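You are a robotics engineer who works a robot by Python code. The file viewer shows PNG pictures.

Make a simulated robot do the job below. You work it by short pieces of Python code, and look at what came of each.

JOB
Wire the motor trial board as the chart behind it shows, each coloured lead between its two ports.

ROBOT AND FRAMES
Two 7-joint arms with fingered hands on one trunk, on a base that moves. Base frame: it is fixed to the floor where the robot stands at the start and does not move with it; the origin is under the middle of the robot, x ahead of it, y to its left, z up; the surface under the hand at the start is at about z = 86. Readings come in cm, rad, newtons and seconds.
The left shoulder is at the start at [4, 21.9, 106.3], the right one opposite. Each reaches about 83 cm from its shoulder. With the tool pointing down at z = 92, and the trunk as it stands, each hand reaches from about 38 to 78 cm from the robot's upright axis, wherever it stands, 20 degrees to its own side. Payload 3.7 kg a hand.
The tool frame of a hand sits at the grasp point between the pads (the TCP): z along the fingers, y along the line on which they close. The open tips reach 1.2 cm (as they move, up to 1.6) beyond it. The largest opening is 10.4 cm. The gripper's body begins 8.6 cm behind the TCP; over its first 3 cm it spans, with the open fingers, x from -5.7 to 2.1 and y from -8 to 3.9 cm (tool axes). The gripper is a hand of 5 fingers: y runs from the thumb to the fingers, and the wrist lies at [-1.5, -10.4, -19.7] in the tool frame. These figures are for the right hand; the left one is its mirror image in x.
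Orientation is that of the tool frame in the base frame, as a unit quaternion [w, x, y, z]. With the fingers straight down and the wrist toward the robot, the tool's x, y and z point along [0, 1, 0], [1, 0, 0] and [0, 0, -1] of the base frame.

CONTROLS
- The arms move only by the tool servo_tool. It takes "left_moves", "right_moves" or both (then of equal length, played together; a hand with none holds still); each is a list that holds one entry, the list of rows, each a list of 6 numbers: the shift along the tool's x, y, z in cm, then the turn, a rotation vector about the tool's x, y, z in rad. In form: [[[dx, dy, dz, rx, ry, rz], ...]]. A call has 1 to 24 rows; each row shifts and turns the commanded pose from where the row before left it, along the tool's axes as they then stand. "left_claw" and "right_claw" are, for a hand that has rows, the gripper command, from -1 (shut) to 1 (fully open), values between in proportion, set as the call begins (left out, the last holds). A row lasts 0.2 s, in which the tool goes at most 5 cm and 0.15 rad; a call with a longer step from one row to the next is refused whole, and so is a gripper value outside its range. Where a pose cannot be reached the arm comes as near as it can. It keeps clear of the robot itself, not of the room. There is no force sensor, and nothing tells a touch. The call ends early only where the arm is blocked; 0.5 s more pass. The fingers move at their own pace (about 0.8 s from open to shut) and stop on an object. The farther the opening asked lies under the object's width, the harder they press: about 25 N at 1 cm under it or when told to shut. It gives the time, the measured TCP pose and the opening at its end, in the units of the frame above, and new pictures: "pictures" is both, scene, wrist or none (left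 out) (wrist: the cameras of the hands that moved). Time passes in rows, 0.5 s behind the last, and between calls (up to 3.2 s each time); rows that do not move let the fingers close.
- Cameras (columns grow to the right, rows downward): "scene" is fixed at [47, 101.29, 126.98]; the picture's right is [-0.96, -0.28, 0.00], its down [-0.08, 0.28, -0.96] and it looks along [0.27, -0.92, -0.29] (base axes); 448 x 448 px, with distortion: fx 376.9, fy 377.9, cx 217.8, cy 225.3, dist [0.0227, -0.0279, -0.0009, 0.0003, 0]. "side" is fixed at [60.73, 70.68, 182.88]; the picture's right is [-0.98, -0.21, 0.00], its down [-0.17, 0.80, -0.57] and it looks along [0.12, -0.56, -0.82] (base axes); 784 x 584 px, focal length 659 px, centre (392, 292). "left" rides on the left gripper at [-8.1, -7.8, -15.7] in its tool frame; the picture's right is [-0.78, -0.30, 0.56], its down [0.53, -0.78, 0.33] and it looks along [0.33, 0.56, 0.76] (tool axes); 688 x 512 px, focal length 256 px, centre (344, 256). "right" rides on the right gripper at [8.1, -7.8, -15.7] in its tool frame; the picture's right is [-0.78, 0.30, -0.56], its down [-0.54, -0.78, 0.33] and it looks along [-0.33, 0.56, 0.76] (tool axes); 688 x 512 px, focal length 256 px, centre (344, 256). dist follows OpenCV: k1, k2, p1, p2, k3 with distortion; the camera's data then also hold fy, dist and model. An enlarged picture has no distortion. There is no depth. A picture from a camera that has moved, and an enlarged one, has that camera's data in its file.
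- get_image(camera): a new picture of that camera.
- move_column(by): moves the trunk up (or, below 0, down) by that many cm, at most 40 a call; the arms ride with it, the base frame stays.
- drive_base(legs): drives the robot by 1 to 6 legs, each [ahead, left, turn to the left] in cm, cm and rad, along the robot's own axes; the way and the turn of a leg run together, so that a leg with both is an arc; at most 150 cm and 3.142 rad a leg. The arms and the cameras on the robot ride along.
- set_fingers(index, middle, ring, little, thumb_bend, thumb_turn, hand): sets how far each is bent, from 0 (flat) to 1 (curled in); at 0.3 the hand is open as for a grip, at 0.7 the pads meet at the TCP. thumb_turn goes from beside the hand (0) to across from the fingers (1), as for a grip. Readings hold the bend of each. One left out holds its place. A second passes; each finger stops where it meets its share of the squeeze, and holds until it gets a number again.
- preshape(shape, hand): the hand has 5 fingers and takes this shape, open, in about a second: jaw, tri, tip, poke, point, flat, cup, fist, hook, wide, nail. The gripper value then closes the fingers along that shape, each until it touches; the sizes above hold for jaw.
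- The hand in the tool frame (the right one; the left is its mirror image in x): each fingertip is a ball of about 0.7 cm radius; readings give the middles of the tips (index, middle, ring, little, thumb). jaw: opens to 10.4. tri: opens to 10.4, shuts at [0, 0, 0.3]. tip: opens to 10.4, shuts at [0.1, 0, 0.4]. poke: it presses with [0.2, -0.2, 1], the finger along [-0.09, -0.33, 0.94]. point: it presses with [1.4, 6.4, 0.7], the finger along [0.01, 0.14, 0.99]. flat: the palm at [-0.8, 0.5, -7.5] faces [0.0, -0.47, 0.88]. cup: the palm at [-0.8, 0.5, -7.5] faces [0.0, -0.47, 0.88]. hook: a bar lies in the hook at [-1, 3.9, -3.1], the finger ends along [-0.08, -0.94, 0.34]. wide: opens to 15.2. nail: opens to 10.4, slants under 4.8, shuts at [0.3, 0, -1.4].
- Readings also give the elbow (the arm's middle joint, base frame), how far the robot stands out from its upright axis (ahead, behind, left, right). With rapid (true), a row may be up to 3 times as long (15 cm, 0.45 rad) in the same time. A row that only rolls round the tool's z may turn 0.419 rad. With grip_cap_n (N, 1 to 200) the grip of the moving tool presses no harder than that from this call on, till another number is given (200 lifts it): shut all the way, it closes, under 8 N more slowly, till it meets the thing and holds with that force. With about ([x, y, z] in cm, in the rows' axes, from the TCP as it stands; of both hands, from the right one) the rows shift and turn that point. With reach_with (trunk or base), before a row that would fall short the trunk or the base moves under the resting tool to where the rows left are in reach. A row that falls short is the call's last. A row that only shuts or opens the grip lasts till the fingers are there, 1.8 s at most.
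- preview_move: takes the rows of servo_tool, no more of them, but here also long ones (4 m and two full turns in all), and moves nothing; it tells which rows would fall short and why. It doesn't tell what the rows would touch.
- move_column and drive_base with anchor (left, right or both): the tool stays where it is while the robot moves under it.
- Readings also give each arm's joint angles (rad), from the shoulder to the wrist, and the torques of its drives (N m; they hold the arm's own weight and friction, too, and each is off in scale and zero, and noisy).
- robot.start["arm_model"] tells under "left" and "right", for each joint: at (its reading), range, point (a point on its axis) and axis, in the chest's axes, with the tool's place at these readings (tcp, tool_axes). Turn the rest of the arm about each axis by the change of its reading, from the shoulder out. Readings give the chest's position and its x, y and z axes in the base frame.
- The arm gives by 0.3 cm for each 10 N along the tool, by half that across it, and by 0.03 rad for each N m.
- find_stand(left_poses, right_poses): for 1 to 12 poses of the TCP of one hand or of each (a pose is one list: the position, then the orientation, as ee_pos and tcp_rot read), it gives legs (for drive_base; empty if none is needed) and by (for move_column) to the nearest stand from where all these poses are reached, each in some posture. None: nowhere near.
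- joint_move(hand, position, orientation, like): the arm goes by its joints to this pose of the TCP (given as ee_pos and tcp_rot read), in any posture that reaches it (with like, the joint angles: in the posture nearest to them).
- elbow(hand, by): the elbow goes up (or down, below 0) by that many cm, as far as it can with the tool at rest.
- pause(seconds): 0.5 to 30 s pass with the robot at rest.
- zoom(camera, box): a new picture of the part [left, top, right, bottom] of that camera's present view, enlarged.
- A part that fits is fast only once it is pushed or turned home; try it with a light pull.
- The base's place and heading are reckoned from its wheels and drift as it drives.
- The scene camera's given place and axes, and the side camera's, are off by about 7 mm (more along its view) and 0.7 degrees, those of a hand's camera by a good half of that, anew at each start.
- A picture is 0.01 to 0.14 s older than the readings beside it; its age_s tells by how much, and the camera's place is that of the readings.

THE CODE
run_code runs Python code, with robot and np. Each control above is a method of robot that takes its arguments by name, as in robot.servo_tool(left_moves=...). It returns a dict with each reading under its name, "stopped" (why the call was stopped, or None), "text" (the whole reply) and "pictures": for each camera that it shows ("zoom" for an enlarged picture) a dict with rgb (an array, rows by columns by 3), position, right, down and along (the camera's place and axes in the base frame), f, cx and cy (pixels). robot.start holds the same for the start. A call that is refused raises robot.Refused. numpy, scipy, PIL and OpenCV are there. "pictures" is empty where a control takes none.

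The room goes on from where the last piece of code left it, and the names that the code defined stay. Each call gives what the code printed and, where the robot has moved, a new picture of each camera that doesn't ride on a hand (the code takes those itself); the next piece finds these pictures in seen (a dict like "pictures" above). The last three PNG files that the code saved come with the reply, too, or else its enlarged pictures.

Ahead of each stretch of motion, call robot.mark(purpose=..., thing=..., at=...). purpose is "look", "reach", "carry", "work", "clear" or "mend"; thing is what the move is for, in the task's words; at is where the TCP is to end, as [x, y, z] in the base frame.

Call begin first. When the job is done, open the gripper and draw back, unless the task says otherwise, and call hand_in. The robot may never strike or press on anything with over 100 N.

Request:
begin()

```text
The code runs in /workdir/runs/start0.
clock: 0.0
left_ee_pos: [44.71, 24.17, 112.45]
left_tcp_rot: [-0.001, 0.706, 0.708, -0.002]
left_finger_gap: 10.37
left_shape: jaw
left_bend: [0.3, 0.3, 0.3, 0.3, 0.3, 0.97]
left_fingertips: [[-0.58, 5.86, 0.23], [1.14, 5.96, 0.42], [2.8, 6.0, 0.07], [4.3, 5.67, -1.98], [0.0, -5.93, 0.17]]
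left_joint angles: [1.726, 0.827, -0.815, 1.85, 1.337, -2.011, 0.846]
left_joint torques: [15.14, -1.02, 5.7, -0.74, -0.61, 0.36, 0.01]
left_elbow: [25.96, 44.44, 110.88]
right_ee_pos: [47.15, -7.28, 111.22]
right_tcp_rot: [-0.001, 0.707, 0.707, 0.0]
right_finger_gap: 10.37
right_shape: jaw
right_bend: [0.3, 0.3, 0.3, 0.3, 0.3, 0.97]
right_fingertips: [[0.61, 5.86, 0.35], [-1.17, 5.88, 0.44], [-2.82, 5.9, 0.05], [-4.29, 5.69, -1.85], [-0.01, -5.9, 0.21]]
right_joint angles: [1.95, 0.459, -1.21, 1.716, -1.78, 1.838, -1.958]
right_joint torques: [15.37, -1.14, 5.38, -4.12, -0.86, -0.44, -0.14]
right_elbow: [30.99, -34.18, 117.92]
trunk travel left (down, up): [-30.0, 17.1]
robot x, y, heading: [0.22, -0.04, -0.003]
stands out: [54.8, 39.8, 52.3, 41.3]
chest position: [0.17, 0.09, 106.26]
chest axes: [[1.0, 0.0, -0.0018], [0.0, 1.0, -0.0008], [0.0018, 0.0008, 1.0]]
at 0 s; pictures: scene, side
```

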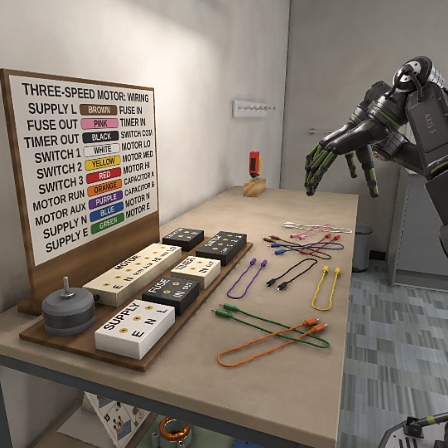

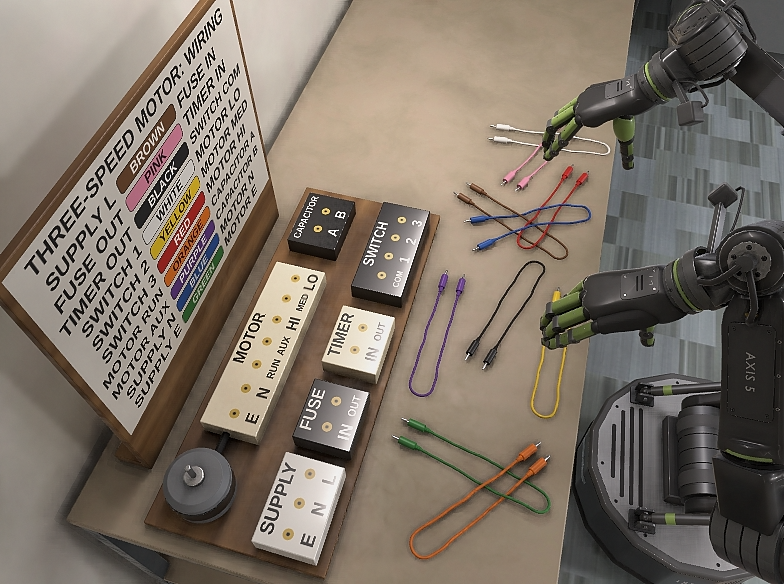

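```python
import numpy as np, json
from PIL import Image
print(robot.start.keys())
print({k:v for k,v in robot.start.items() if k not in('pictures','text')})
for k,v in robot.start['pictures'].items():
    print(k,{a:b for a,b in v.items() if a!='rgb'})
z=robot.zoom(camera='scene',box=[0,60,180,260])
print({a:b for a,b in z['pictures']['zoom'].items() if a!='rgb'}, z['pictures']['zoom']['rgb'].shape)
z=robot.zoom(camera='side',box=[190,170,460,420])
print({a:b for a,b in z['pictures']['zoom'].items() if a!='rgb'}, z['pictures']['zoom']['rgb'].shape)
z=robot.zoom(camera='side',box=[420,100,640,300])
```

```text
dict_keys(['stopped', 'text', 'clock', 'left_ee_pos', 'left_tcp_rot', 'left_finger_gap', 'left_shape', 'left_bend', 'left_fingertips', 'left_joint angles', 'left_joint torques', 'left_elbow', 'right_ee_pos', 'right_tcp_rot', 'right_finger_gap', 'right_shape', 'right_bend', 'right_fingertips', 'right_joint angles', 'right_joint torques', 'right_elbow', 'trunk travel left (down, up)', 'robot x, y, heading', 'stands out', 'chest position', 'chest axes', 'pictures', 'arm_model'])
{'stopped': None, 'clock': 0.0, 'left_ee_pos': [44.71, 24.17, 112.45], 'left_tcp_rot': [-0.001, 0.706, 0.708, -0.002], 'left_finger_gap': 10.37, 'left_shape': 'jaw', 'left_bend': [0.3, 0.3, 0.3, 0.3, 0.3, 0.97], 'left_fingertips': [[-0.58, 5.86, 0.23], [1.14, 5.96, 0.42], [2.8, 6.0, 0.07], [4.3, 5.67, -1.98], [0.0, -5.93, 0.17]], 'left_joint angles': [1.726, 0.827, -0.815, 1.85, 1.337, -2.011, 0.846], 'left_joint torques': [15.14, -1.02, 5.7, -0.74, -0.61, 0.36, 0.01], 'left_elbow': [25.96, 44.44, 110.88], 'right_ee_pos': [47.15, -7.28, 111.22], 'right_tcp_rot': [-0.001, 0.707, 0.707, 0.0], 'right_finger_gap': 10.37, 'right_shape': 'jaw', 'right_bend': [0.3, 0.3, 0.3, 0.3, 0.3, 0.97], 'right_fingertips':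 [[0.61, 5.86, 0.35], [-1.17, 5.88, 0.44], [-2.82, 5.9, 0.05], [-4.29, 5.69, -1.85], [-0.01, -5.9, 0.21]], 'right_joint angles': [1.95, 0.459, -1.21, 1.716, -1.78, 1.838, -1.958], 'right_joint torques': [15.37, -1.14, 5.38, -4.12, -0.86, -0.44, -0.14], 'right_elbow': [30.99, -34.18, 117.92], 'trunk travel left (down, up)': [-30.0, 17.1], 'robot x, y, heading': [0.22, -0.04, -0.003], 'stands out': [54.8, 39.8, 52.3, 41.3], 'chest position': [0.17, 0.09, 106.26], 'chest axes': [[1.0, 0.0, -0.0018], [0.0, 1.0, -0.0008], [0.0018, 0.0008, 1.0]], 'arm_model': {'left': {'at': [1.72648, 0.82659, -0.81524, 1.8497, 1.33675, -2.01132, 0.84596], 'range': [[-1.15192, 2.96706], [-0.40143, 2.56563], [-2.56563, 2.56563], [0.03491, 2.51327], [-2.86234, 2.86234], [-2.00713, 2.00713], [-3.00197, 3.00197]], 'point': [[3.81, 14.98, 0.08], [3.81, 21.83, 0.08], [10.18, 28.83, 1.1], [25.87, 44.18, 4.99], [29.46, 38.97, 12.19], [33.86, 25.49, 26.17], [37.18, 25.5, 21.78]], 'axis': [[0.0, -1.0, -0.0008], [-0.1568, -0.0008, 0.9876], [-0.669, -0.7356, -0.1068], [0.6123, -0.4639, -0.6402], [-0.2208, 0.6771, -0.7019], [-0.5964, -0.6632, -0.4521], [-0.6038, -0.0004, 0.7971]], 'slides': [False, False, False, False, False, False, False], 'tcp': [44.35, 24.0, 6.47], 'tool_axes': [[-0.0005, 1.0, 0.0002], [1.0, 0.0005, 0.0025], [0.0025, 0.0002, -1.0]]}, 'right': {'at': [1.94971, 0.45902, -1.20899, 1.71531, -1.78093, 1.83748, -1.95739], 'range': [[-1.15192, 2.96706], [-0.40143, 2.56563], [-2.56563, 2.56563], [0.03491, 2.51327], [-2.86234, 2.86234], [-2.00713, 2.00713], [-3.00197, 3.00197]], 'point': [[3.81, -15.14, 0.05], [3.81, -22.0, 0.05], [11.73, -26.22, 3.21], [30.72, -34.38, 11.57], [33.66, -26.65, 16.4], [36.27, -8.87, 24.96], [39.59, -8.86, 20.58]], 'axis': [[0.0, -1.0, -0.0008], [0.3715, 0.0007, -0.9284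], [0.8323, -0.4434, 0.3327], [-0.4931, -0.3179, 0.8098], [0.1308, 0.8932, 0.4303], [-0.7383, 0.3774, -0.559], [0.6038, 0.0006, -0.7971]], 'slides': [False, False, False, False, False, False, False], 'tcp': [46.76, -7.35, 5.27], 'tool_axes': [[-0.0001, 1.0, 0.0007], [1.0, 0.0001, 0.0025], [0.0025, 0.0007, -1.0]]}}}
scene {'position': array([ 47.  , 101.29, 126.98]), 'right': array([-0.959 , -0.2835,  0.    ]), 'down': array([-0.083 ,  0.2809, -0.9561]), 'along': array([ 0.2711, -0.9169, -0.2929]), 'f': 376.9, 'cx': 217.8, 'cy': 225.3, 'fy': 377.9, 'dist': array([ 0.0227, -0.0279, -0.0009,  0.0003,  0.    ]), 'model': 'radial', 'age_s': 0.034}
right {'position': array([ 39.33,   1.02, 127.12]), 'right': array([ 0.2966, -0.7756,  0.5571]), 'down': array([-0.7776, -0.5348, -0.3305]), 'along': array([ 0.5543, -0.3352, -0.7617]), 'f': 255.6, 'cx': 344.0, 'cy': 256.0, 'age_s': 0.037}
left {'position': array([ 37.02,  16.03, 128.07]), 'right': array([-0.2961, -0.7771, -0.5554]), 'down': array([-0.7774,  0.5339, -0.3325]), 'along': array([ 0.5549,  0.3333, -0.7622]), 'f': 255.6, 'cx': 344.0, 'cy': 256.0, 'age_s': 0.023}
side {'position': array([ 60.73,  70.68, 182.88]), 'right': array([-0.9785, -0.2065,  0.    ]), 'down': array([-0.1695,  0.8032, -0.571 ]), 'along': array([ 0.1179, -0.5587, -0.8209]), 'f': 659.2, 'cx': 392.0, 'cy': 292.0, 'age_s': 0.052}
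{'position': array([ 47.  , 101.29, 126.98]), 'right': array([-0.959 , -0.2835,  0.    ]), 'down': array([-0.083 ,  0.2809, -0.9561]), 'along': array([ 0.2711, -0.9169, -0.2929]), 'f': 849.8, 'cx': 511.0, 'cy': 369.9, 'age_s': 0.034} (448, 448, 3)
{'position': array([ 60.73,  70.68, 182.88]), 'right': array([-0.9785, -0.2065,  0.    ]), 'down': array([-0.1695,  0.8032, -0.571 ]), 'along': array([ 0.1179, -0.5587, -0.8209]), 'f': 1539.9, 'cx': 548.5, 'cy': 285.0, 'age_s': 0.052} (584, 784, 3)
at 0 s; pictures: 002_zoom.png, 003_zoom.png, 004_zoom.png
```

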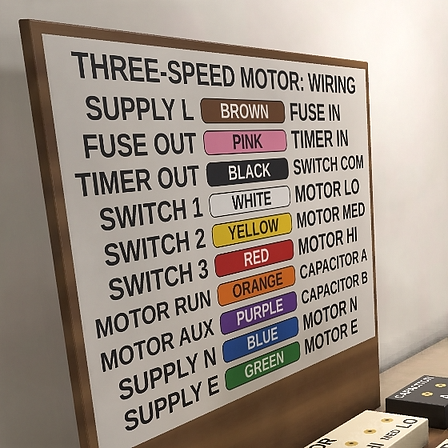

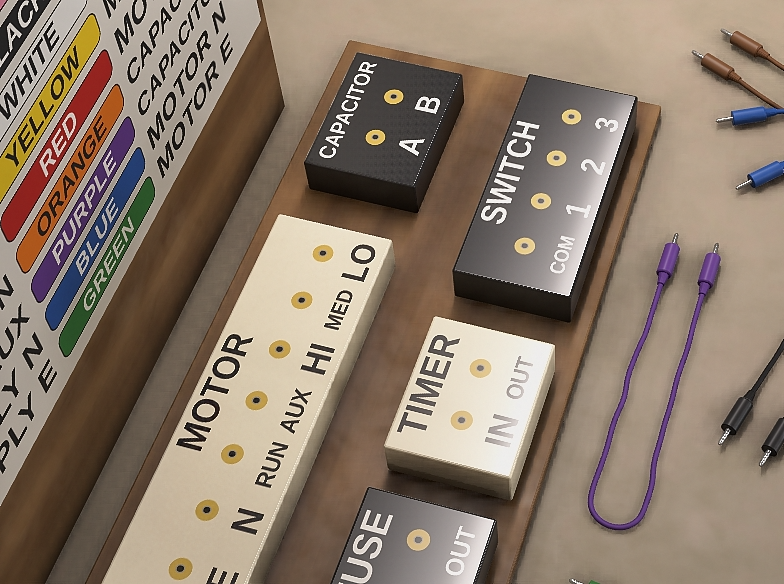

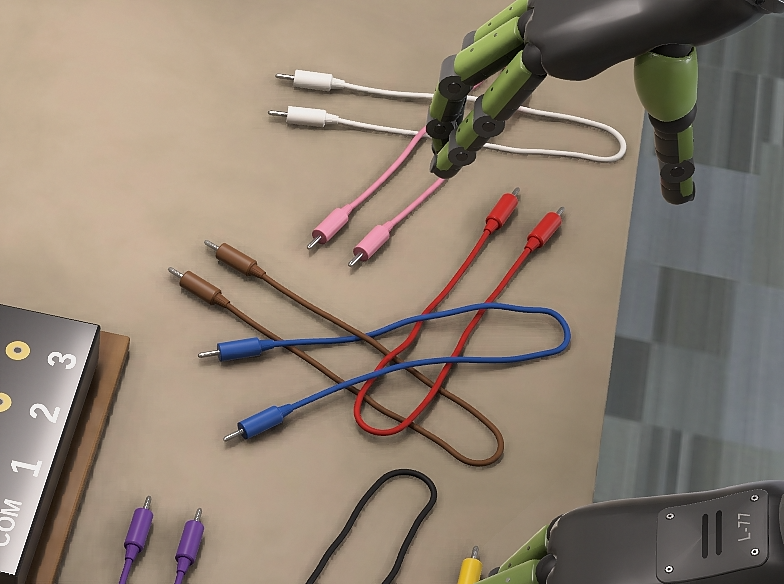

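```python
import cv2
def save(img,name):
    Image.fromarray(np.asarray(img).astype(np.uint8)).save(name)
L0=robot.get_image(camera='left')['pictures']['left']; R0=robot.get_image(camera='right')['pictures']['right']
S0=robot.get_image(camera='side')['pictures']['side']; C0=robot.get_image(camera='scene')['pictures']['scene']
save(cv2.resize(L0['rgb'],None,fx=1.5,fy=1.5,interpolation=cv2.INTER_CUBIC),'L0.png');save(cv2.resize(R0['rgb'],None,fx=1.5,fy=1.5,interpolation=cv2.INTER_CUBIC),'R0.png')
```

```text
at 0 s; pictures: L0.png, R0.png
```

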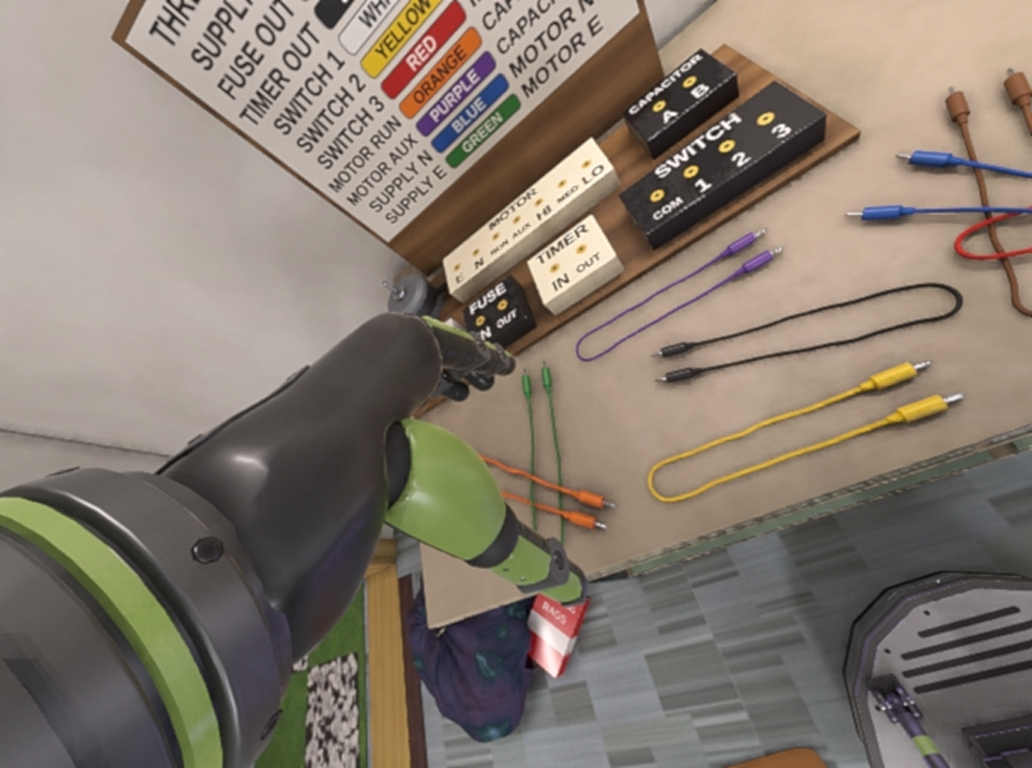

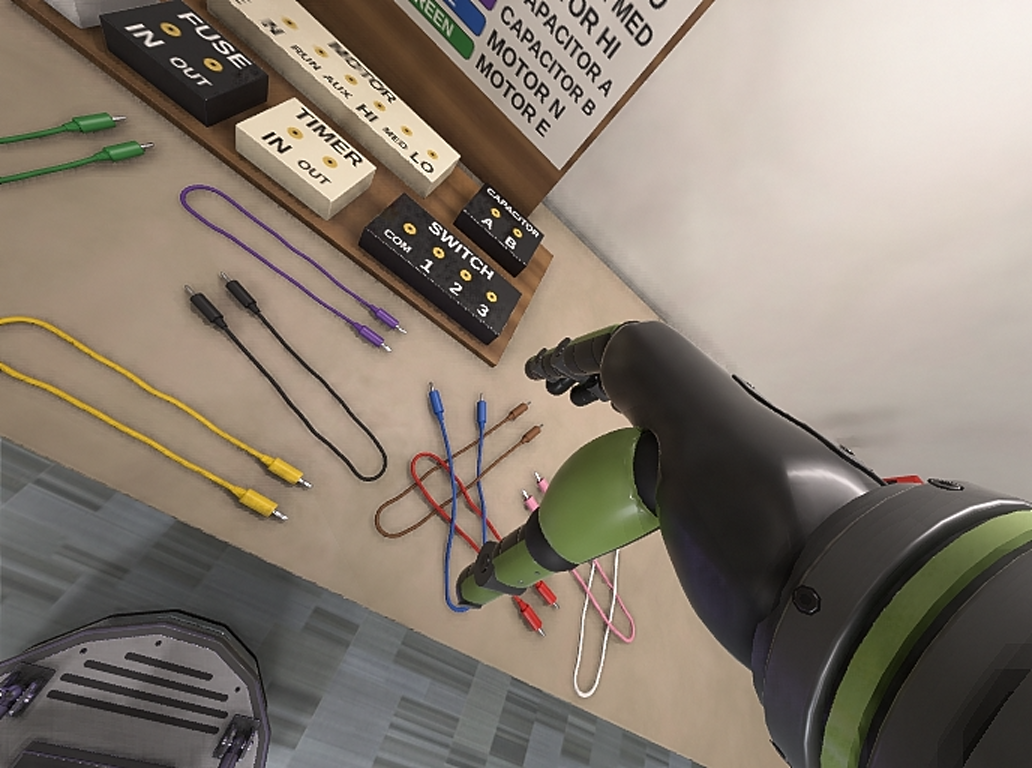

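```python
from scipy.spatial.transform import Rotation as Rot
def zoom(cam,box):
    return robot.zoom(camera=cam,box=[int(b) for b in box])['pictures']['zoom']
def ray(p,u,v):
    fy=p.get('fy',p['f'])
    x=(u-p['cx'])/p['f'];y=(v-p['cy'])/fy
    if 'dist' in p:
        K=np.array([[p['f'],0,p['cx']],[0,fy,p['cy']],[0,0,1]])
        x,y=cv2.undistortPoints(np.array([[[u,v]]],float),K,np.array(p['dist']))[0,0]
    d=np.array(p['along'])+x*np.array(p['right'])+y*np.array(p['down'])
    return np.array(p['position'],float),d/np.linalg.norm(d)
def proj(p,X):
    X=np.asarray(X,float)-p['position']
    x=X@p['right']/(X@p['along']);y=X@p['down']/(X@p['along'])
    if 'dist' in p:
        k1,k2,p1,p2,k3=p['dist'];r2=x*x+y*y;s=1+k1*r2+k2*r2*r2+k3*r2**3
        x,y=x*s+2*p1*x*y+p2*(r2+2*x*x),y*s+p1*(r2+2*y*y)+2*p2*x*y
    return np.stack([p['cx']+p['f']*x,p['cy']+p.get('fy',p['f'])*y],-1)
def onz(p,u,v,z):
    o,d=ray(p,u,v);return o+d*(z-o[2])/d[2]
def tri(obs):
    A=np.zeros((3,3));b=np.zeros(3);rs=[]
    for p,u,v in obs:
        o,d=ray(p,u,v);M=np.eye(3)-np.outer(d,d);A+=M;b+=M@o;rs.append((o,M))
    X=np.linalg.solve(A,b)
    return X,[round(float(np.linalg.norm(M@(X-o))),2) for o,M in rs]
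za=zoom('side',[400,250,530,347]);zb=zoom('side',[350,200,440,310]);zc=zoom('right',[0,60,130,160])
for z in (za,zb,zc): print({a:b for a,b in z.items() if a!='rgb'}, z['rgb'].shape)
```

```text
{'position': array([ 60.73,  70.68, 182.88]), 'right': array([-0.9785, -0.2065,  0.    ]), 'down': array([-0.1695,  0.8032, -0.571 ]), 'along': array([ 0.1179, -0.5587, -0.8209]), 'f': 3968.7, 'cx': -47.5, 'cy': 252.9, 'age_s': 0.052} (584, 784, 3)
{'position': array([ 60.73,  70.68, 182.88]), 'right': array([-0.9785, -0.2065,  0.    ]), 'down': array([-0.1695,  0.8032, -0.571 ]), 'along': array([ 0.1179, -0.5587, -0.8209]), 'f': 3499.7, 'cx': 376.1, 'cy': 488.4, 'age_s': 0.052} (584, 784, 3)
{'position': array([ 39.33,   1.02, 127.12]), 'right': array([ 0.2966, -0.7756,  0.5571]), 'down': array([-0.7776, -0.5348, -0.3305]), 'along': array([ 0.5543, -0.3352, -0.7617]), 'f': 1308.9, 'cx': 1761.3, 'cy': 1003.5, 'age_s': 0.037} (512, 688, 3)
at 0 s; pictures: 009_zoom.png, 010_zoom.png, 011_zoom.png
```

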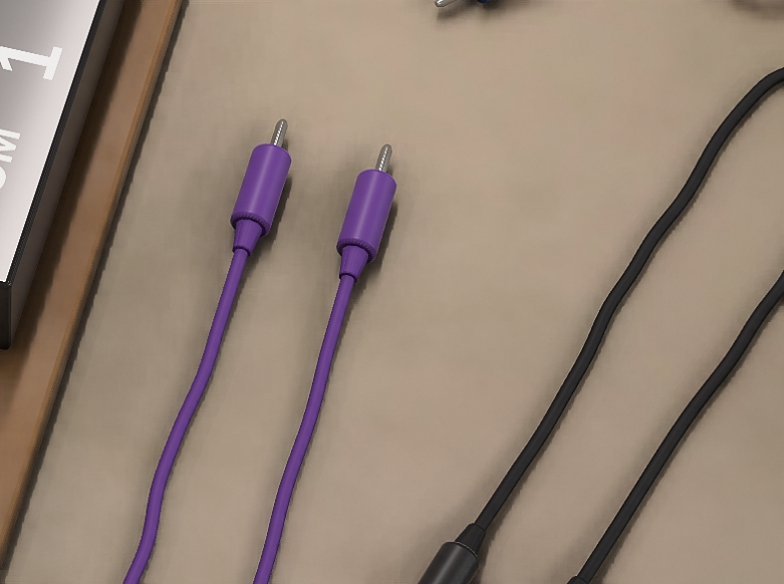

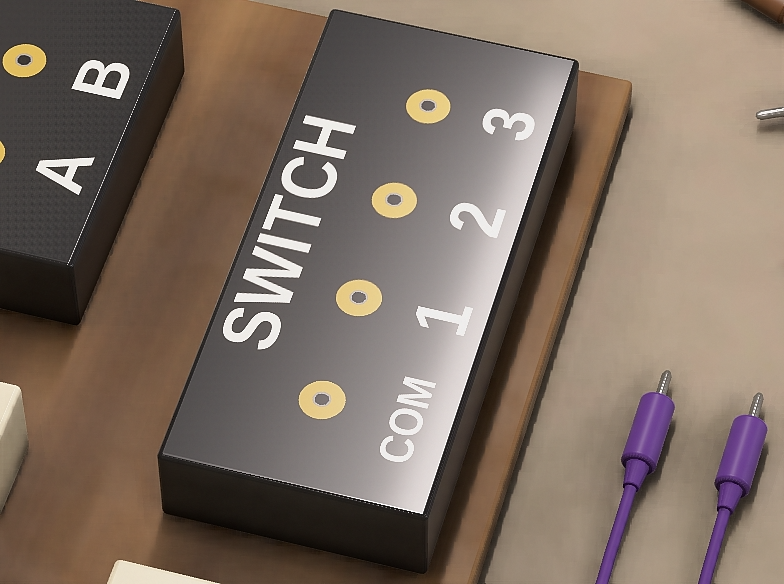

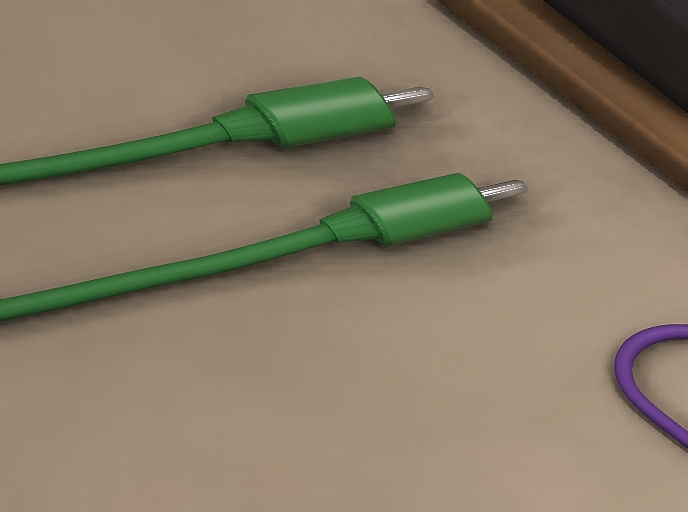

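```python
import time
side_px={'SUP_E':(288,533),'SUP_N':(299,503),'SUP_L':(310,474),'FUSE_IN':(326,427),'FUSE_OUT':(337,401),'TIM_IN':(355,350),'TIM_OUT':(363,327),
'SW_COM':(382,275),'SW_1':(389,256),'SW_2':(396,238),'SW_3':(402,220),'M_LO':(295,278),'M_MED':(286,298),'M_HI':(276.6,319.4),'M_AUX':(266.8,341.2),'M_RUN':(256.5,364.3),'M_N':(245.4,388.3),'M_E':(234.3,413.1),'CAP_A':(317.7,228.6),'CAP_B':(325.4,211.5)}
for n,l,r in [('SW_COM',(657,196),(410,229)),('SW_3',(766,119),(491,297)),('TIM_IN',(554,269),(294,133)),('CAP_B',(689,81),(517,232))]:
    print(n,tri([(S0,*side_px[n]),(L0,l[0]/1.5,l[1]/1.5),(R0,r[0]/1.5,r[1]/1.5)]))
print(tri([(za,283,121),(L0,765/1.5,231/1.5),(R0,406/1.5,331/1.5)]))
def zoomat(cam,base,X,fac=6):
    H,W=base['rgb'].shape[:2]
    u,v=proj(base,X); w=W/fac;h=H/fac
    l=int(np.clip(u-w/2,0,W-w));t=int(np.clip(v-h/2,0,H-h))
    return zoom(cam,[l,t,l+int(np.ceil(w)),t+int(np.ceil(h))])
t=time.time()
z=zoomat('scene',C0,onz(S0,299,503,90));print(time.time()-t)
z=zoomat('left',L0,onz(S0,389,256,90));print(time.time()-t)
z=zoomat('right',R0,onz(S0,276.6,319.4,90));print(time.time()-t)
```

```text
SW_COM (array([76.11020786,  5.48158762, 90.63642695]), [0.65, 0.62, 0.06])
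SW_3 (array([75.22258836, -7.32130159, 90.69568125]), [0.74, 0.64, 0.12])
TIM_IN (array([77.1396271 , 20.67879323, 90.49225734]), [0.55, 0.49, 0.13])
CAP_B (array([89.52807131, -6.47146442, 90.61858753]), [0.76, 0.57, 0.23])
(array([65.54156473, -0.64001536, 87.01880683]), [0.6, 0.79, 0.2])
0.8657693862915039
1.62624192237854
2.2282986640930176
at 0 s; pictures: 012_zoom.png, 013_zoom.png, 014_zoom.png
```

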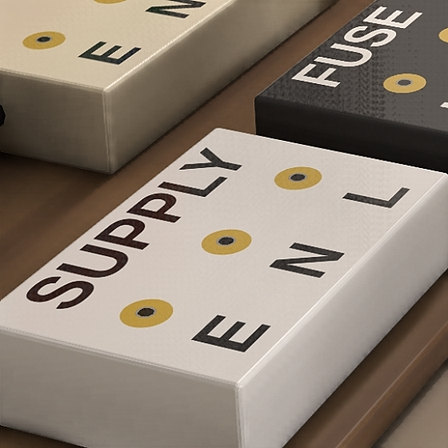

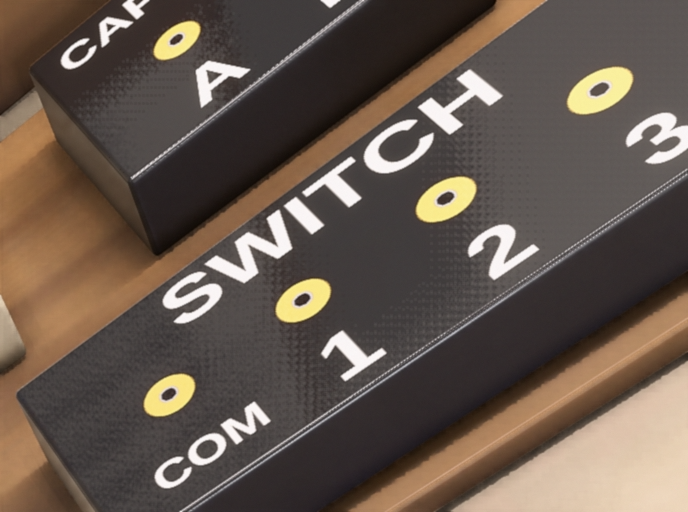

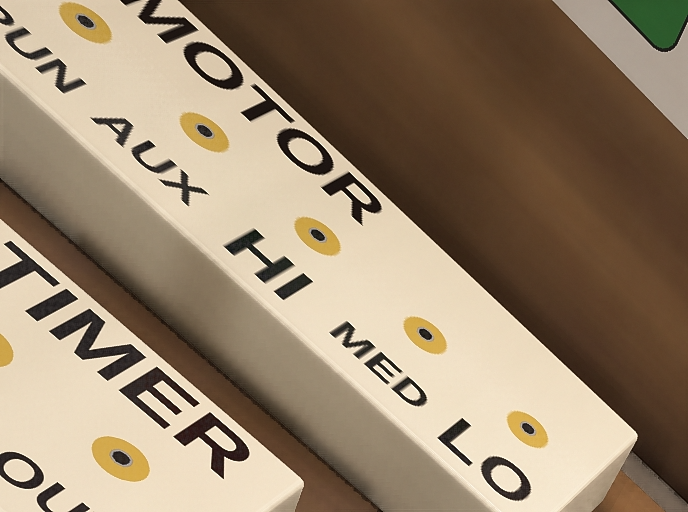

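```python
from scipy import ndimage as ndi
from scipy.optimize import least_squares
def rings(p,minA=60):
    im=p['rgb'].astype(np.float32)
    R,G,B=im[...,0],im[...,1],im[...,2]
    y=cv2.GaussianBlur((R+G)/2-B,(0,0),0.8)
    m=(y>58)&(R>G)&(G>0.68*R)&(R>140)
    lab,n=ndi.label(m);out=[]
    for i,sl in enumerate(ndi.find_objects(lab)):
        c=(lab[sl]==i+1)
        if c.sum()<minA: continue
        if sl[0].start==0 or sl[1].start==0 or sl[0].stop==m.shape[0] or sl[1].stop==m.shape[1]: continue
        f=ndi.binary_fill_holes(c)
        hole=f.sum()-c.sum()
        if hole<0.06*f.sum() or hole>0.4*f.sum(): continue
        yy,xx=np.nonzero(f);C=np.cov(np.stack([xx,yy]));ev=np.linalg.eigvalsh(C)
        a=np.pi*4*np.sqrt(ev[0]*ev[1])
        if abs(a/f.sum()-1)>0.03: continue
        out.append((xx.mean()+sl[1].start+0.5,yy.mean()+sl[0].start+0.5,2*np.sqrt(ev[1])))
    return out
def norm_xy(p,u,v):
    o,d=ray(p,u,v);return np.array([d@p['right']/(d@p['along']),d@p['down']/(d@p['along'])])
PN=list(side_px)
P0={n:onz(S0,*side_px[n],90.3) for n in PN}
obs=[] # (cam,name,xy)
raw={}
for cam,base in(('side',S0),('scene',C0),('left',L0),('right',R0)):
    raw[cam]=[]
    for g in (['SUP_E','SUP_L'],['FUSE_IN','FUSE_OUT'],['TIM_IN','TIM_OUT'],['SW_COM','SW_1'],['SW_2','SW_3'],['CAP_A','CAP_B'],['M_LO','M_HI'],['M_AUX','M_RUN'],['M_N','M_E']):
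        X=(P0[g[0]]+P0[g[1]])/2
        z=zoomat(cam,base,X)
        for u,v,r in rings(z):
            raw[cam].append((norm_xy(z,u,v),onz(z,u,v,90.4),r/z['f']))
    print(cam,len(raw[cam]))
    for xy,X,r in raw[cam]:
        n=min(PN,key=lambda n:np.linalg.norm(P0[n]-X)); print('  ',n,np.round(X-P0[n],2)[:2],round(r*np.linalg.norm(X-base['position']),2),end=';')
    print()
```

```text
side 25
   SUP_N [-0.08  0.06] 0.82;   SUP_E [-0.09  0.18] 0.86;   FUSE_OUT [0.09 0.09] 0.74;   TIM_OUT [-0.03  0.19] 0.75;   TIM_IN [0.02 0.05] 0.74;   SW_3 [0.02 0.1 ] 0.76;   SW_2 [0.1  0.04] 0.75;   SW_1 [0.02 0.11] 0.75;   SW_COM [-0.    0.15] 0.75;   SW_3 [0.02 0.1 ] 0.76;   SW_2 [0.1  0.04] 0.75;   SW_1 [0.02 0.11] 0.75;   CAP_B [-0.09  0.05] 0.78;   CAP_A [-0.08  0.12] 0.78;   M_LO [-0.14  0.16] 0.8;   M_MED [-0.13  0.16] 0.8;   M_HI [-0.09  0.08] 0.8;   M_AUX [-0.08  0.1 ] 0.81;   M_HI [-0.1   0.08] 0.8;   M_AUX [-0.08  0.1 ] 0.81;   M_RUN [-0.06  0.06] 0.82;   M_N [-0.11  0.05] 0.83;   M_RUN [-0.06  0.06] 0.82;   M_N [-0.1   0.05] 0.83;   M_E [-0.08  0.1 ] 0.85;
scene 58
   M_E [-1.14  1.65] 0.85;   FUSE_IN [-0.99  1.73] 0.75;   SUP_L [-0.75  1.43] 0.78;   SUP_N [-0.77  1.29] 0.8;   SUP_E [-0.72  1.24] 0.83;   M_MED [-1.91 -1.19] 0.78;   M_HI [-1.8  -1.58] 0.8;   M_AUX [-1.72 -1.83] 0.8;   TIM_IN [-1.31 -1.58] 0.77;   M_AUX [-1.35  2.29] 0.82;   TIM_IN [-0.97  2.54] 0.76;   FUSE_OUT [-0.79  2.05] 0.75;   FUSE_IN [-0.99  1.74] 0.75;   SUP_L [-0.75  1.43] 0.79;   CAP_A [-2.11 -0.12] 0.72;   SW_2 [-1.45  0.13] 0.73;   SW_1 [-1.49 -0.14] 0.72;   SW_COM [-1.47 -0.45] 0.73;   M_MED [-1.91 -1.2 ] 0.78;   SW_COM [-1.13  3.63] 0.73;   TIM_IN [-1.3  -1.58] 0.76;   TIM_IN [-0.96  2.52] 0.76;   FUSE_OUT [-0.79  2.05] 0.74;   FUSE_IN [-0.98  1.72] 0.75;   SW_2 [-1.47  0.14] 0.72;   SW_1 [-1.51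 -0.12] 0.72;   SW_COM [-1.48 -0.44] 0.74;   SW_COM [-1.15  3.65] 0.73;   TIM_IN [-1.32 -1.54] 0.76;   TIM_IN [-0.98  2.56] 0.76;   SW_2 [-1.47  0.15] 0.73;   SW_1 [-1.5  -0.12] 0.73;   SW_COM [-1.49 -0.42] 0.73;   SW_COM [-1.15  3.66] 0.73;   TIM_IN [-1.32 -1.54] 0.76;   CAP_A [-1.75  3.93] 0.73;   M_MED [-1.9  -1.21] 0.77;   SW_COM [-1.12  3.62] 0.73;   M_HI [-1.8  -1.59] 0.79;   TIM_IN [-1.3  -1.58] 0.76;   CAP_A [-1.75  3.94] 0.73;   M_MED [-1.9 -1.2] 0.77;   M_HI [-1.8  -1.58] 0.8;   M_AUX [-1.72 -1.82] 0.8;   M_AUX [-1.35  2.29] 0.81;   M_RUN [-1.26  2.01] 0.82;   FUSE_OUT [-0.79  2.05] 0.74;   M_MED [-1.89 -1.2 ] 0.78;   M_HI [-1.77 -1.59] 0.8;   M_AUX [-1.7  -1.84] 0.8;   M_AUX [-1.34  2.29] 0.82;   M_RUN [-1.25  2.01] 0.81;   M_N [-1.22  1.77] 0.83;   M_E [-1.13  1.62] 0.85;   M_AUX [-1.36  2.29] 0.8;   M_RUN [-1.26  2.02] 0.82;   M_N [-1.23  1.79] 0.84;   M_E [-1.14  1.63] 0.85;
left 41
   FUSE_OUT [-0.53  0.69] 0.78;   FUSE_IN [-0.76  0.48] 0.77;   M_N [-1.11  0.58] 0.83;   TIM_IN [-0.61  0.9 ] 0.84;   M_E [-1.08  0.52] 0.82;   FUSE_OUT [-0.53  0.69] 0.77;   FUSE_IN [-0.76  0.49] 0.77;   M_HI [-1.14  0.98] 0.92;   M_AUX [-1.12  0.86] 0.89;   M_RUN [-1.09  0.7 ] 0.87;   TIM_OUT [-0.66  1.16] 0.88;   TIM_IN [-0.61  0.9 ] 0.85;   FUSE_OUT [-0.53  0.69] 0.78;   SW_2 [-0.56  1.6 ] 1.24;   SW_1 [-0.63  1.53] 1.12;   SW_COM [-0.65  1.43] 1.03;   CAP_B [-1.2   1.72] 1.27;   SW_3 [-0.64  1.79] 1.37;   SW_2 [-0.55  1.59] 1.23;   SW_1 [-0.63  1.53] 1.11;   CAP_B [-1.2   1.72] 1.27;   CAP_A [-1.18  1.64] 1.19;   M_LO [-1.21  1.31] 1.01;   M_MED [-1.19  1.19] 0.95;   M_HI [-1.14  0.98] 0.91;   M_AUX [-1.12  0.87] 0.88;   M_LO [-1.21  1.31] 1.02;   M_MED [-1.19  1.19] 0.96;   M_HI [-1.14  0.97] 0.92;   M_AUX [-1.12  0.87] 0.88;   M_RUN [-1.09  0.71] 0.85;   TIM_OUT [-0.66  1.16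] 0.88;   M_N [-1.12  0.57] 0.83;   TIM_IN [-0.61  0.9 ] 0.84;   M_E [-1.08  0.51] 0.82;   M_HI [-1.14  0.97] 0.92;   M_AUX [-1.11  0.87] 0.88;   M_RUN [-1.08  0.71] 0.86;   M_N [-1.11  0.58] 0.84;   M_E [-1.08  0.52] 0.82;   FUSE_OUT [-0.52  0.69] 0.78;
right 30
   FUSE_IN [-0.71  0.08] 1.78;   FUSE_OUT [-0.42  0.31] 1.59;   M_HI [-0.72  0.69] 1.2;   TIM_IN [-0.37  0.53] 1.28;   TIM_OUT [-0.35  0.78] 1.17;   CAP_A [-0.43  1.22] 0.88;   SW_COM [-0.19  1.01] 0.94;   SW_1 [-0.12  1.07] 0.87;   SW_2 [0.02 1.1 ] 0.84;   SW_3 [-0.02  1.25] 0.81;   CAP_B [-0.37  1.25] 0.85;   SW_1 [-0.11  1.07] 0.87;   SW_2 [0.02 1.1 ] 0.83;   SW_3 [-0.01  1.25] 0.8;   CAP_A [-0.42  1.22] 0.88;   CAP_B [-0.37  1.25] 0.85;   SW_1 [-0.11  1.07] 0.87;   SW_2 [0.02 1.1 ] 0.83;   M_AUX [-0.77  0.6 ] 1.27;   M_HI [-0.72  0.69] 1.18;   M_MED [-0.7   0.89] 1.1;   M_LO [-0.65  0.99] 1.04;   M_N [-0.91  0.31] 1.53;   M_RUN [-0.81  0.44] 1.4;   M_AUX [-0.77  0.6 ] 1.28;   M_HI [-0.72  0.69] 1.19;   M_N [-0.91  0.31] 1.54;   M_RUN [-0.81  0.44] 1.41;   FUSE_OUT [-0.41  0.31] 1.59;   M_AUX [-0.77  0.6 ] 1.29;
at 0 s; pictures: 048_zoom.png, 049_zoom.png, 050_zoom.png
```

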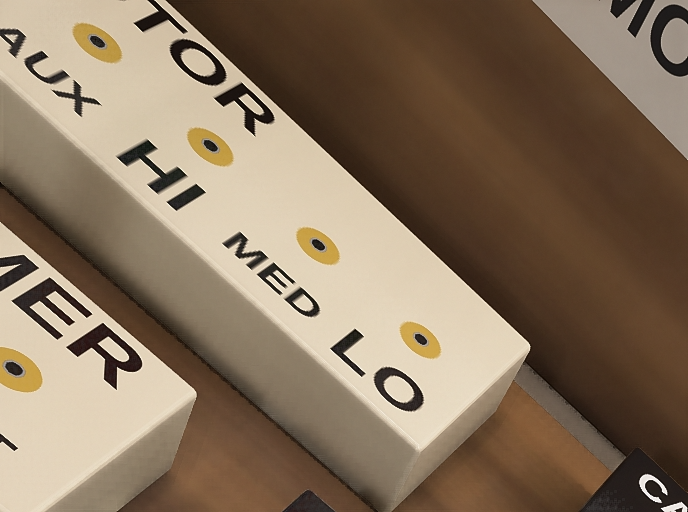

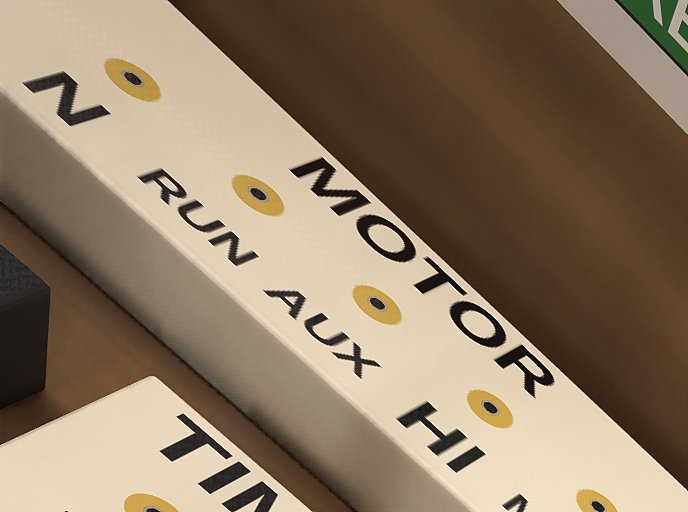

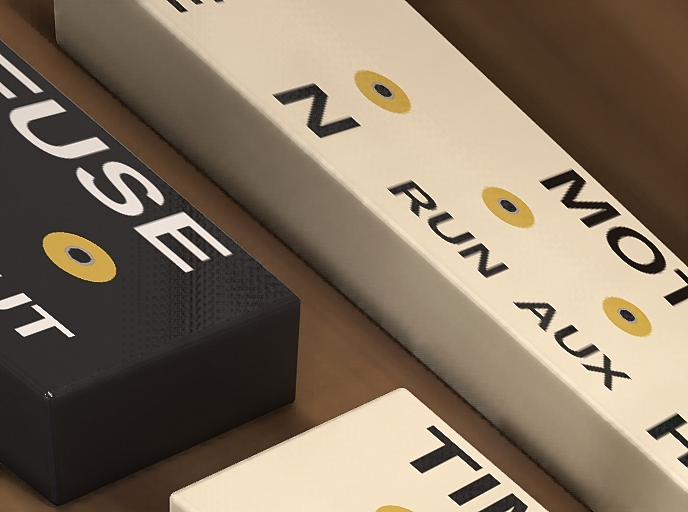

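```python
OBS={}
for cam in raw:
    d={}
    for xy,X,r in raw[cam]:
        Xc=X.copy()
        if cam=='scene': Xc[1]-=1.25+(50-X[1])*0.055; Xc[0]+=1.3
        if cam in('left','right'): Xc[1]-=0.9; Xc[0]+=0.6
        n=min(PN,key=lambda n:np.linalg.norm(P0[n]-Xc))
        d.setdefault(n,[]).append(xy)
    OBS[cam]={n:np.mean(v,0) for n,v in d.items()}
    print(cam,len(d),max(np.ptp(np.array(v),axis=0).max() for v in d.values()))
def camR(p):
    M=np.stack([p['right'],p['down'],p['along']],1);U,_,Vt=np.linalg.svd(M);return U@Vt
BASE={'side':S0,'scene':C0,'left':L0,'right':R0}
cams=list(BASE)
def ba0():
    def unpack(x):
        D={c:x[6*i:6*i+6] for i,c in enumerate(cams)}
        z=x[24];P={n:np.array([x[25+2*i],x[26+2*i],z]) for i,n in enumerate(PN)}
        return D,P
    def res(x):
        D,P=unpack(x);r=[]
        for c in cams:
            R=camR(BASE[c])@Rot.from_rotvec(D[c][3:]).as_matrix();o=BASE[c]['position']+camR(BASE[c])@D[c][:3]
            for n,xy in OBS[c].items():
                q=R.T@(P[n]-o);r+=list((q[:2]/q[2]-xy)/0.0003)
            s=1 if c in('side','scene') else 0.55
            r+=list(D[c][:3]/(np.array([.4,.4,.8])*s))+list(D[c][3:]/(0.008*s))
        return np.array(r)
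    x0=np.r_[np.zeros(24),90.4,np.array([P0[n][:2] for n in PN]).ravel()]
    s=least_squares(res,x0);return unpack(s.x),s
(D,P),s=ba0()
print(np.sqrt(np.mean(s.fun**2)),np.abs(s.fun).max())
for c in D: print(c,np.round(D[c][:3],2),np.round(np.degrees(D[c][3:]),2))
for n in PN: print(n,np.round(P[n],2))
cov=np.linalg.inv(s.jac.T@s.jac);print(np.sqrt(np.diag(cov))[24:29])
```

```text
side 18 2.8349948595147306e-05
scene 20 0.00022565852389846985
left 17 0.00013555255887416628
right 16 8.693044237417791e-05
0.26743609720851147 1.4818913878024769
side [0.17 0.17 0.69] [-0.36 -0.21 -0.01]
scene [-0.3   0.2  -0.16] [ 0.57 -0.08 -0.55]
left [-0.   -0.08 -0.33] [ 0.11 -0.15 -0.26]
right [-0.01  0.01 -0.22] [ 0.02 -0.2   0.37]
SUP_E [79.47 50.48 90.32]
SUP_N [79.19 46.17 90.32]
SUP_L [78.9  41.86 90.32]
FUSE_IN [78.4  34.48 90.32]
FUSE_OUT [78.12 30.17 90.32]
TIM_IN [77.5  20.95 90.32]
TIM_OUT [77.21 16.65 90.32]
SW_COM [76.47  5.72 90.32]
SW_1 [76.18  1.4  90.32]
SW_2 [75.9  -2.91 90.32]
SW_3 [75.61 -7.22 90.32]
M_LO [90.83  9.44 90.32]
M_MED [91.12 13.74 90.32]
M_HI [91.41 18.05 90.32]
M_AUX [91.7  22.36 90.32]
M_RUN [91.99 26.67 90.32]
M_N [92.28 30.99 90.32]
M_E [92.57 35.3  90.32]
CAP_A [90.06 -2.05 90.32]
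CAP_B [89.77 -6.37 90.32]
[0.28101238 0.27176807 0.26863844 0.27086674 0.25141028]
at 0 s; pictures: none, as the robot has not moved
```

```python
DC=dict(D);PORT=dict(P)
def corr(p,cam):
    R0_=camR(p);R=R0_@Rot.from_rotvec(DC[cam][3:]).as_matrix()
    q=dict(p);q['position']=np.array(p['position'])+R0_@DC[cam][:3];q['right'],q['down'],q['along']=R.T;q['cam']=cam;q['raw']=p
    return q
def grid(im,step=50,sc=1):
    im=cv2.resize(np.ascontiguousarray(im),None,fx=sc,fy=sc,interpolation=cv2.INTER_CUBIC) if sc!=1 else im.copy()
    for x in range(0,im.shape[1],step*sc):
        cv2.line(im,(x,0),(x,8),(255,255,255),1);cv2.putText(im,str(x//sc),(x+2,20),0,0.35,(255,255,255),1)
    for y in range(0,im.shape[0],step*sc):
        cv2.line(im,(0,y),(8,y),(255,255,255),1);cv2.putText(im,str(y//sc),(10,y+4),0,0.35,(255,255,255),1)
    return im
Xy=onz(corr(S0,'side'),557,298,86.8)
zy_l=corr(zoomat('left',L0,onz(corr(L0,'left'),915/1.5,390/1.5,86.8)),'left')
zy_r=corr(zoomat('right',R0,onz(corr(R0,'right'),272/1.5,488/1.5,86.8)),'right')
save(grid(zy_l['rgb']),'a.png');save(grid(zy_r['rgb']),'b.png')
```

```text
at 0 s; pictures: a.png, b.png
```

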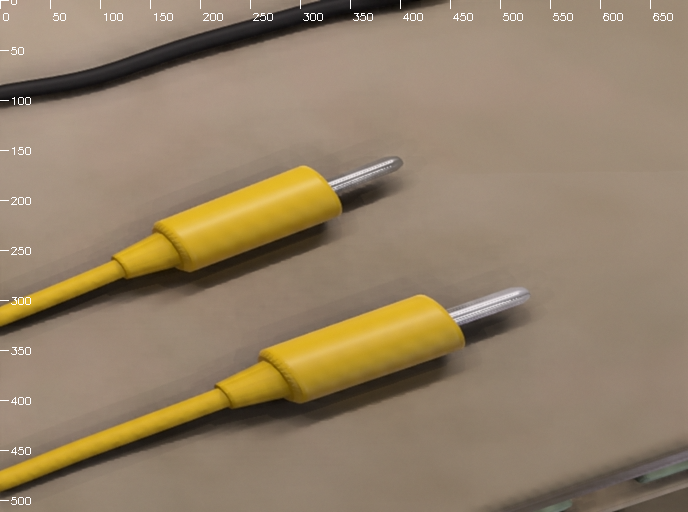

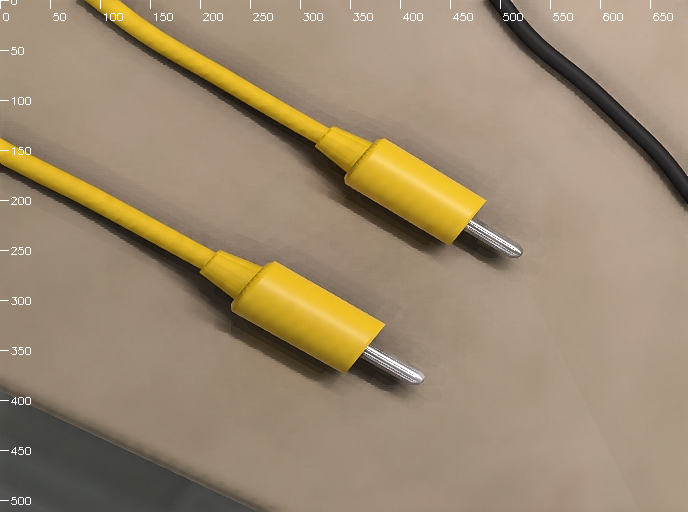

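```python
pts={'tip':((403,162),(522,255)),'front':((322,190),(469,222)),'back':((172,247),(364,160)),'rel':((120,268),(324,137))}
pts2={'tip':((530,293),(424,380)),'front':((444,320),(366,348)),'back':((280,377),(252,283)),'rel':((224,396),(210,262))}
for pp in (pts,pts2):
    Xs={}
    for k,(a,b) in pp.items():
        Xs[k],e=tri([(zy_l,*a),(zy_r,*b)]);print(k,np.round(Xs[k],2),e,np.round(np.linalg.norm(Xs[k]-Xs['tip']),2))
z=Xs['front'][2]
def ang(p,a,b):
    return np.arccos(ray(p,*a)[1]@ray(p,*b)[1])
a=onz(zy_r,385,325,z);b=onz(zy_r,347,372,z);print(np.linalg.norm(a-b), ang(zy_r,(385,325),(347,372))*np.linalg.norm(Xs['front']-zy_r['position']))
print(ang(zy_r,(393,356),(385,369))*np.linalg.norm(Xs['front']-zy_r['position']))
# rectified top view from the side camera
def topview(p,x0,x1,y0,y1,z,s=20):
    xs=np.arange(x1,x0,-1/s);ys=np.arange(y1,y0,-1/s)
    X,Y=np.meshgrid(xs,ys,indexing='ij');W=np.stack([X,Y,np.full_like(X,z)],-1)
    uv=proj(p,W).astype(np.float32)-0.5
    return cv2.remap(np.ascontiguousarray(p['rgb']),uv[...,0],uv[...,1],cv2.INTER_LINEAR)
def topgrid(im,x0,x1,y0,y1,s,step=5):
    im=im.copy()
    for x in np.arange(np.ceil(x0/step)*step,x1,step):
        v=int((x1-x)*s);cv2.line(im,(0,v),(12,v),(255,255,0),1);cv2.putText(im,'%d'%x,(14,v+4),0,0.4,(255,255,0),1)
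    for y in np.arange(np.ceil(y0/step)*step,y1,step):
        u=int((y1-y)*s);cv2.line(im,(u,0),(u,12),(255,255,0),1);cv2.putText(im,'%d'%y,(u-8,26),0,0.4,(255,255,0),1)
    return im
def mosaic(x0,x1,y0,y1,z,s=12,boxes=None):
    out=None
    for b in boxes or [[130,60,480,320],[340,60,690,320],[130,300,480,560],[340,300,690,560],[130,324,480,584],[340,324,690,584]]:
        t=topview(corr(zoom('side',b),'side'),x0,x1,y0,y1,z,s)
        if out is None: out=t
        else:
            m=cv2.erode((t.sum(-1)>0).astype(np.uint8),np.ones((5,5)))>0; out[m]=t[m]
    return topgrid(out,x0,x1,y0,y1,s)
save(mosaic(35,105,-45,65,86.7),'top.png')
```

```text
tip [45.9  -1.1  86.21] [0.03, 0.03] 0.0
front [46.05  0.3  86.38] [0.02, 0.02] 1.42
back [46.34  2.93 86.29] [0.0, 0.0] 4.05
rel [46.43  3.89 86.24] [0.0, 0.0] 5.02
tip [42.72 -0.76 86.23] [0.04, 0.04] 0.0
front [42.86  0.64 86.48] [0.02, 0.02] 1.42
back [43.15  3.3  86.37] [0.02, 0.02] 4.08
rel [43.25  4.23 86.27] [0.01, 0.01] 5.01
1.1247998842049516 1.1201001824319703
0.2905594290209947
at 0 s; pictures: top.png
```

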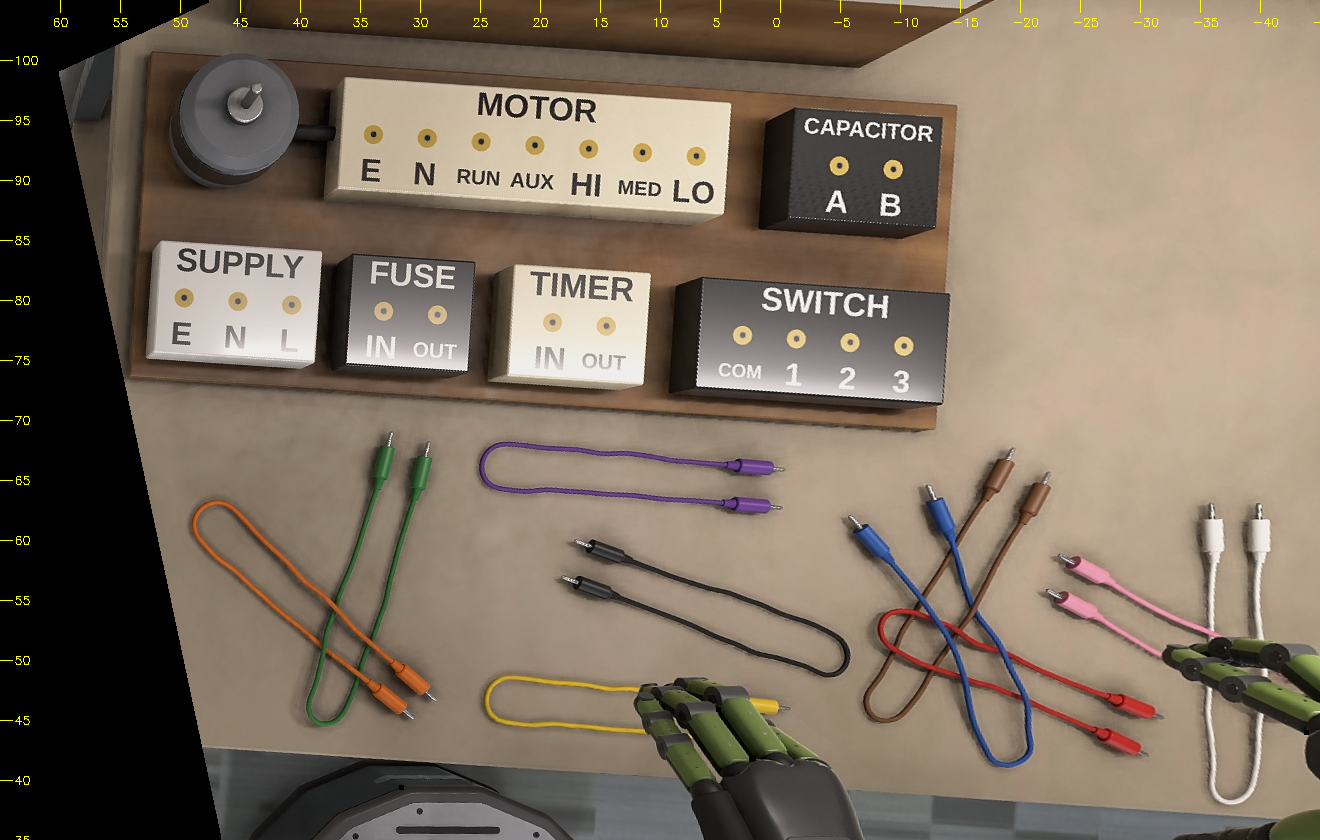

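```python
z1=zoom('scene',[0,250,448,448]);z2=zoom('side',[520,240,784,584]);z3=zoom('scene',[290,50,448,210])
```

```text
at 0 s; pictures: 059_zoom.png, 060_zoom.png, 061_zoom.png
```

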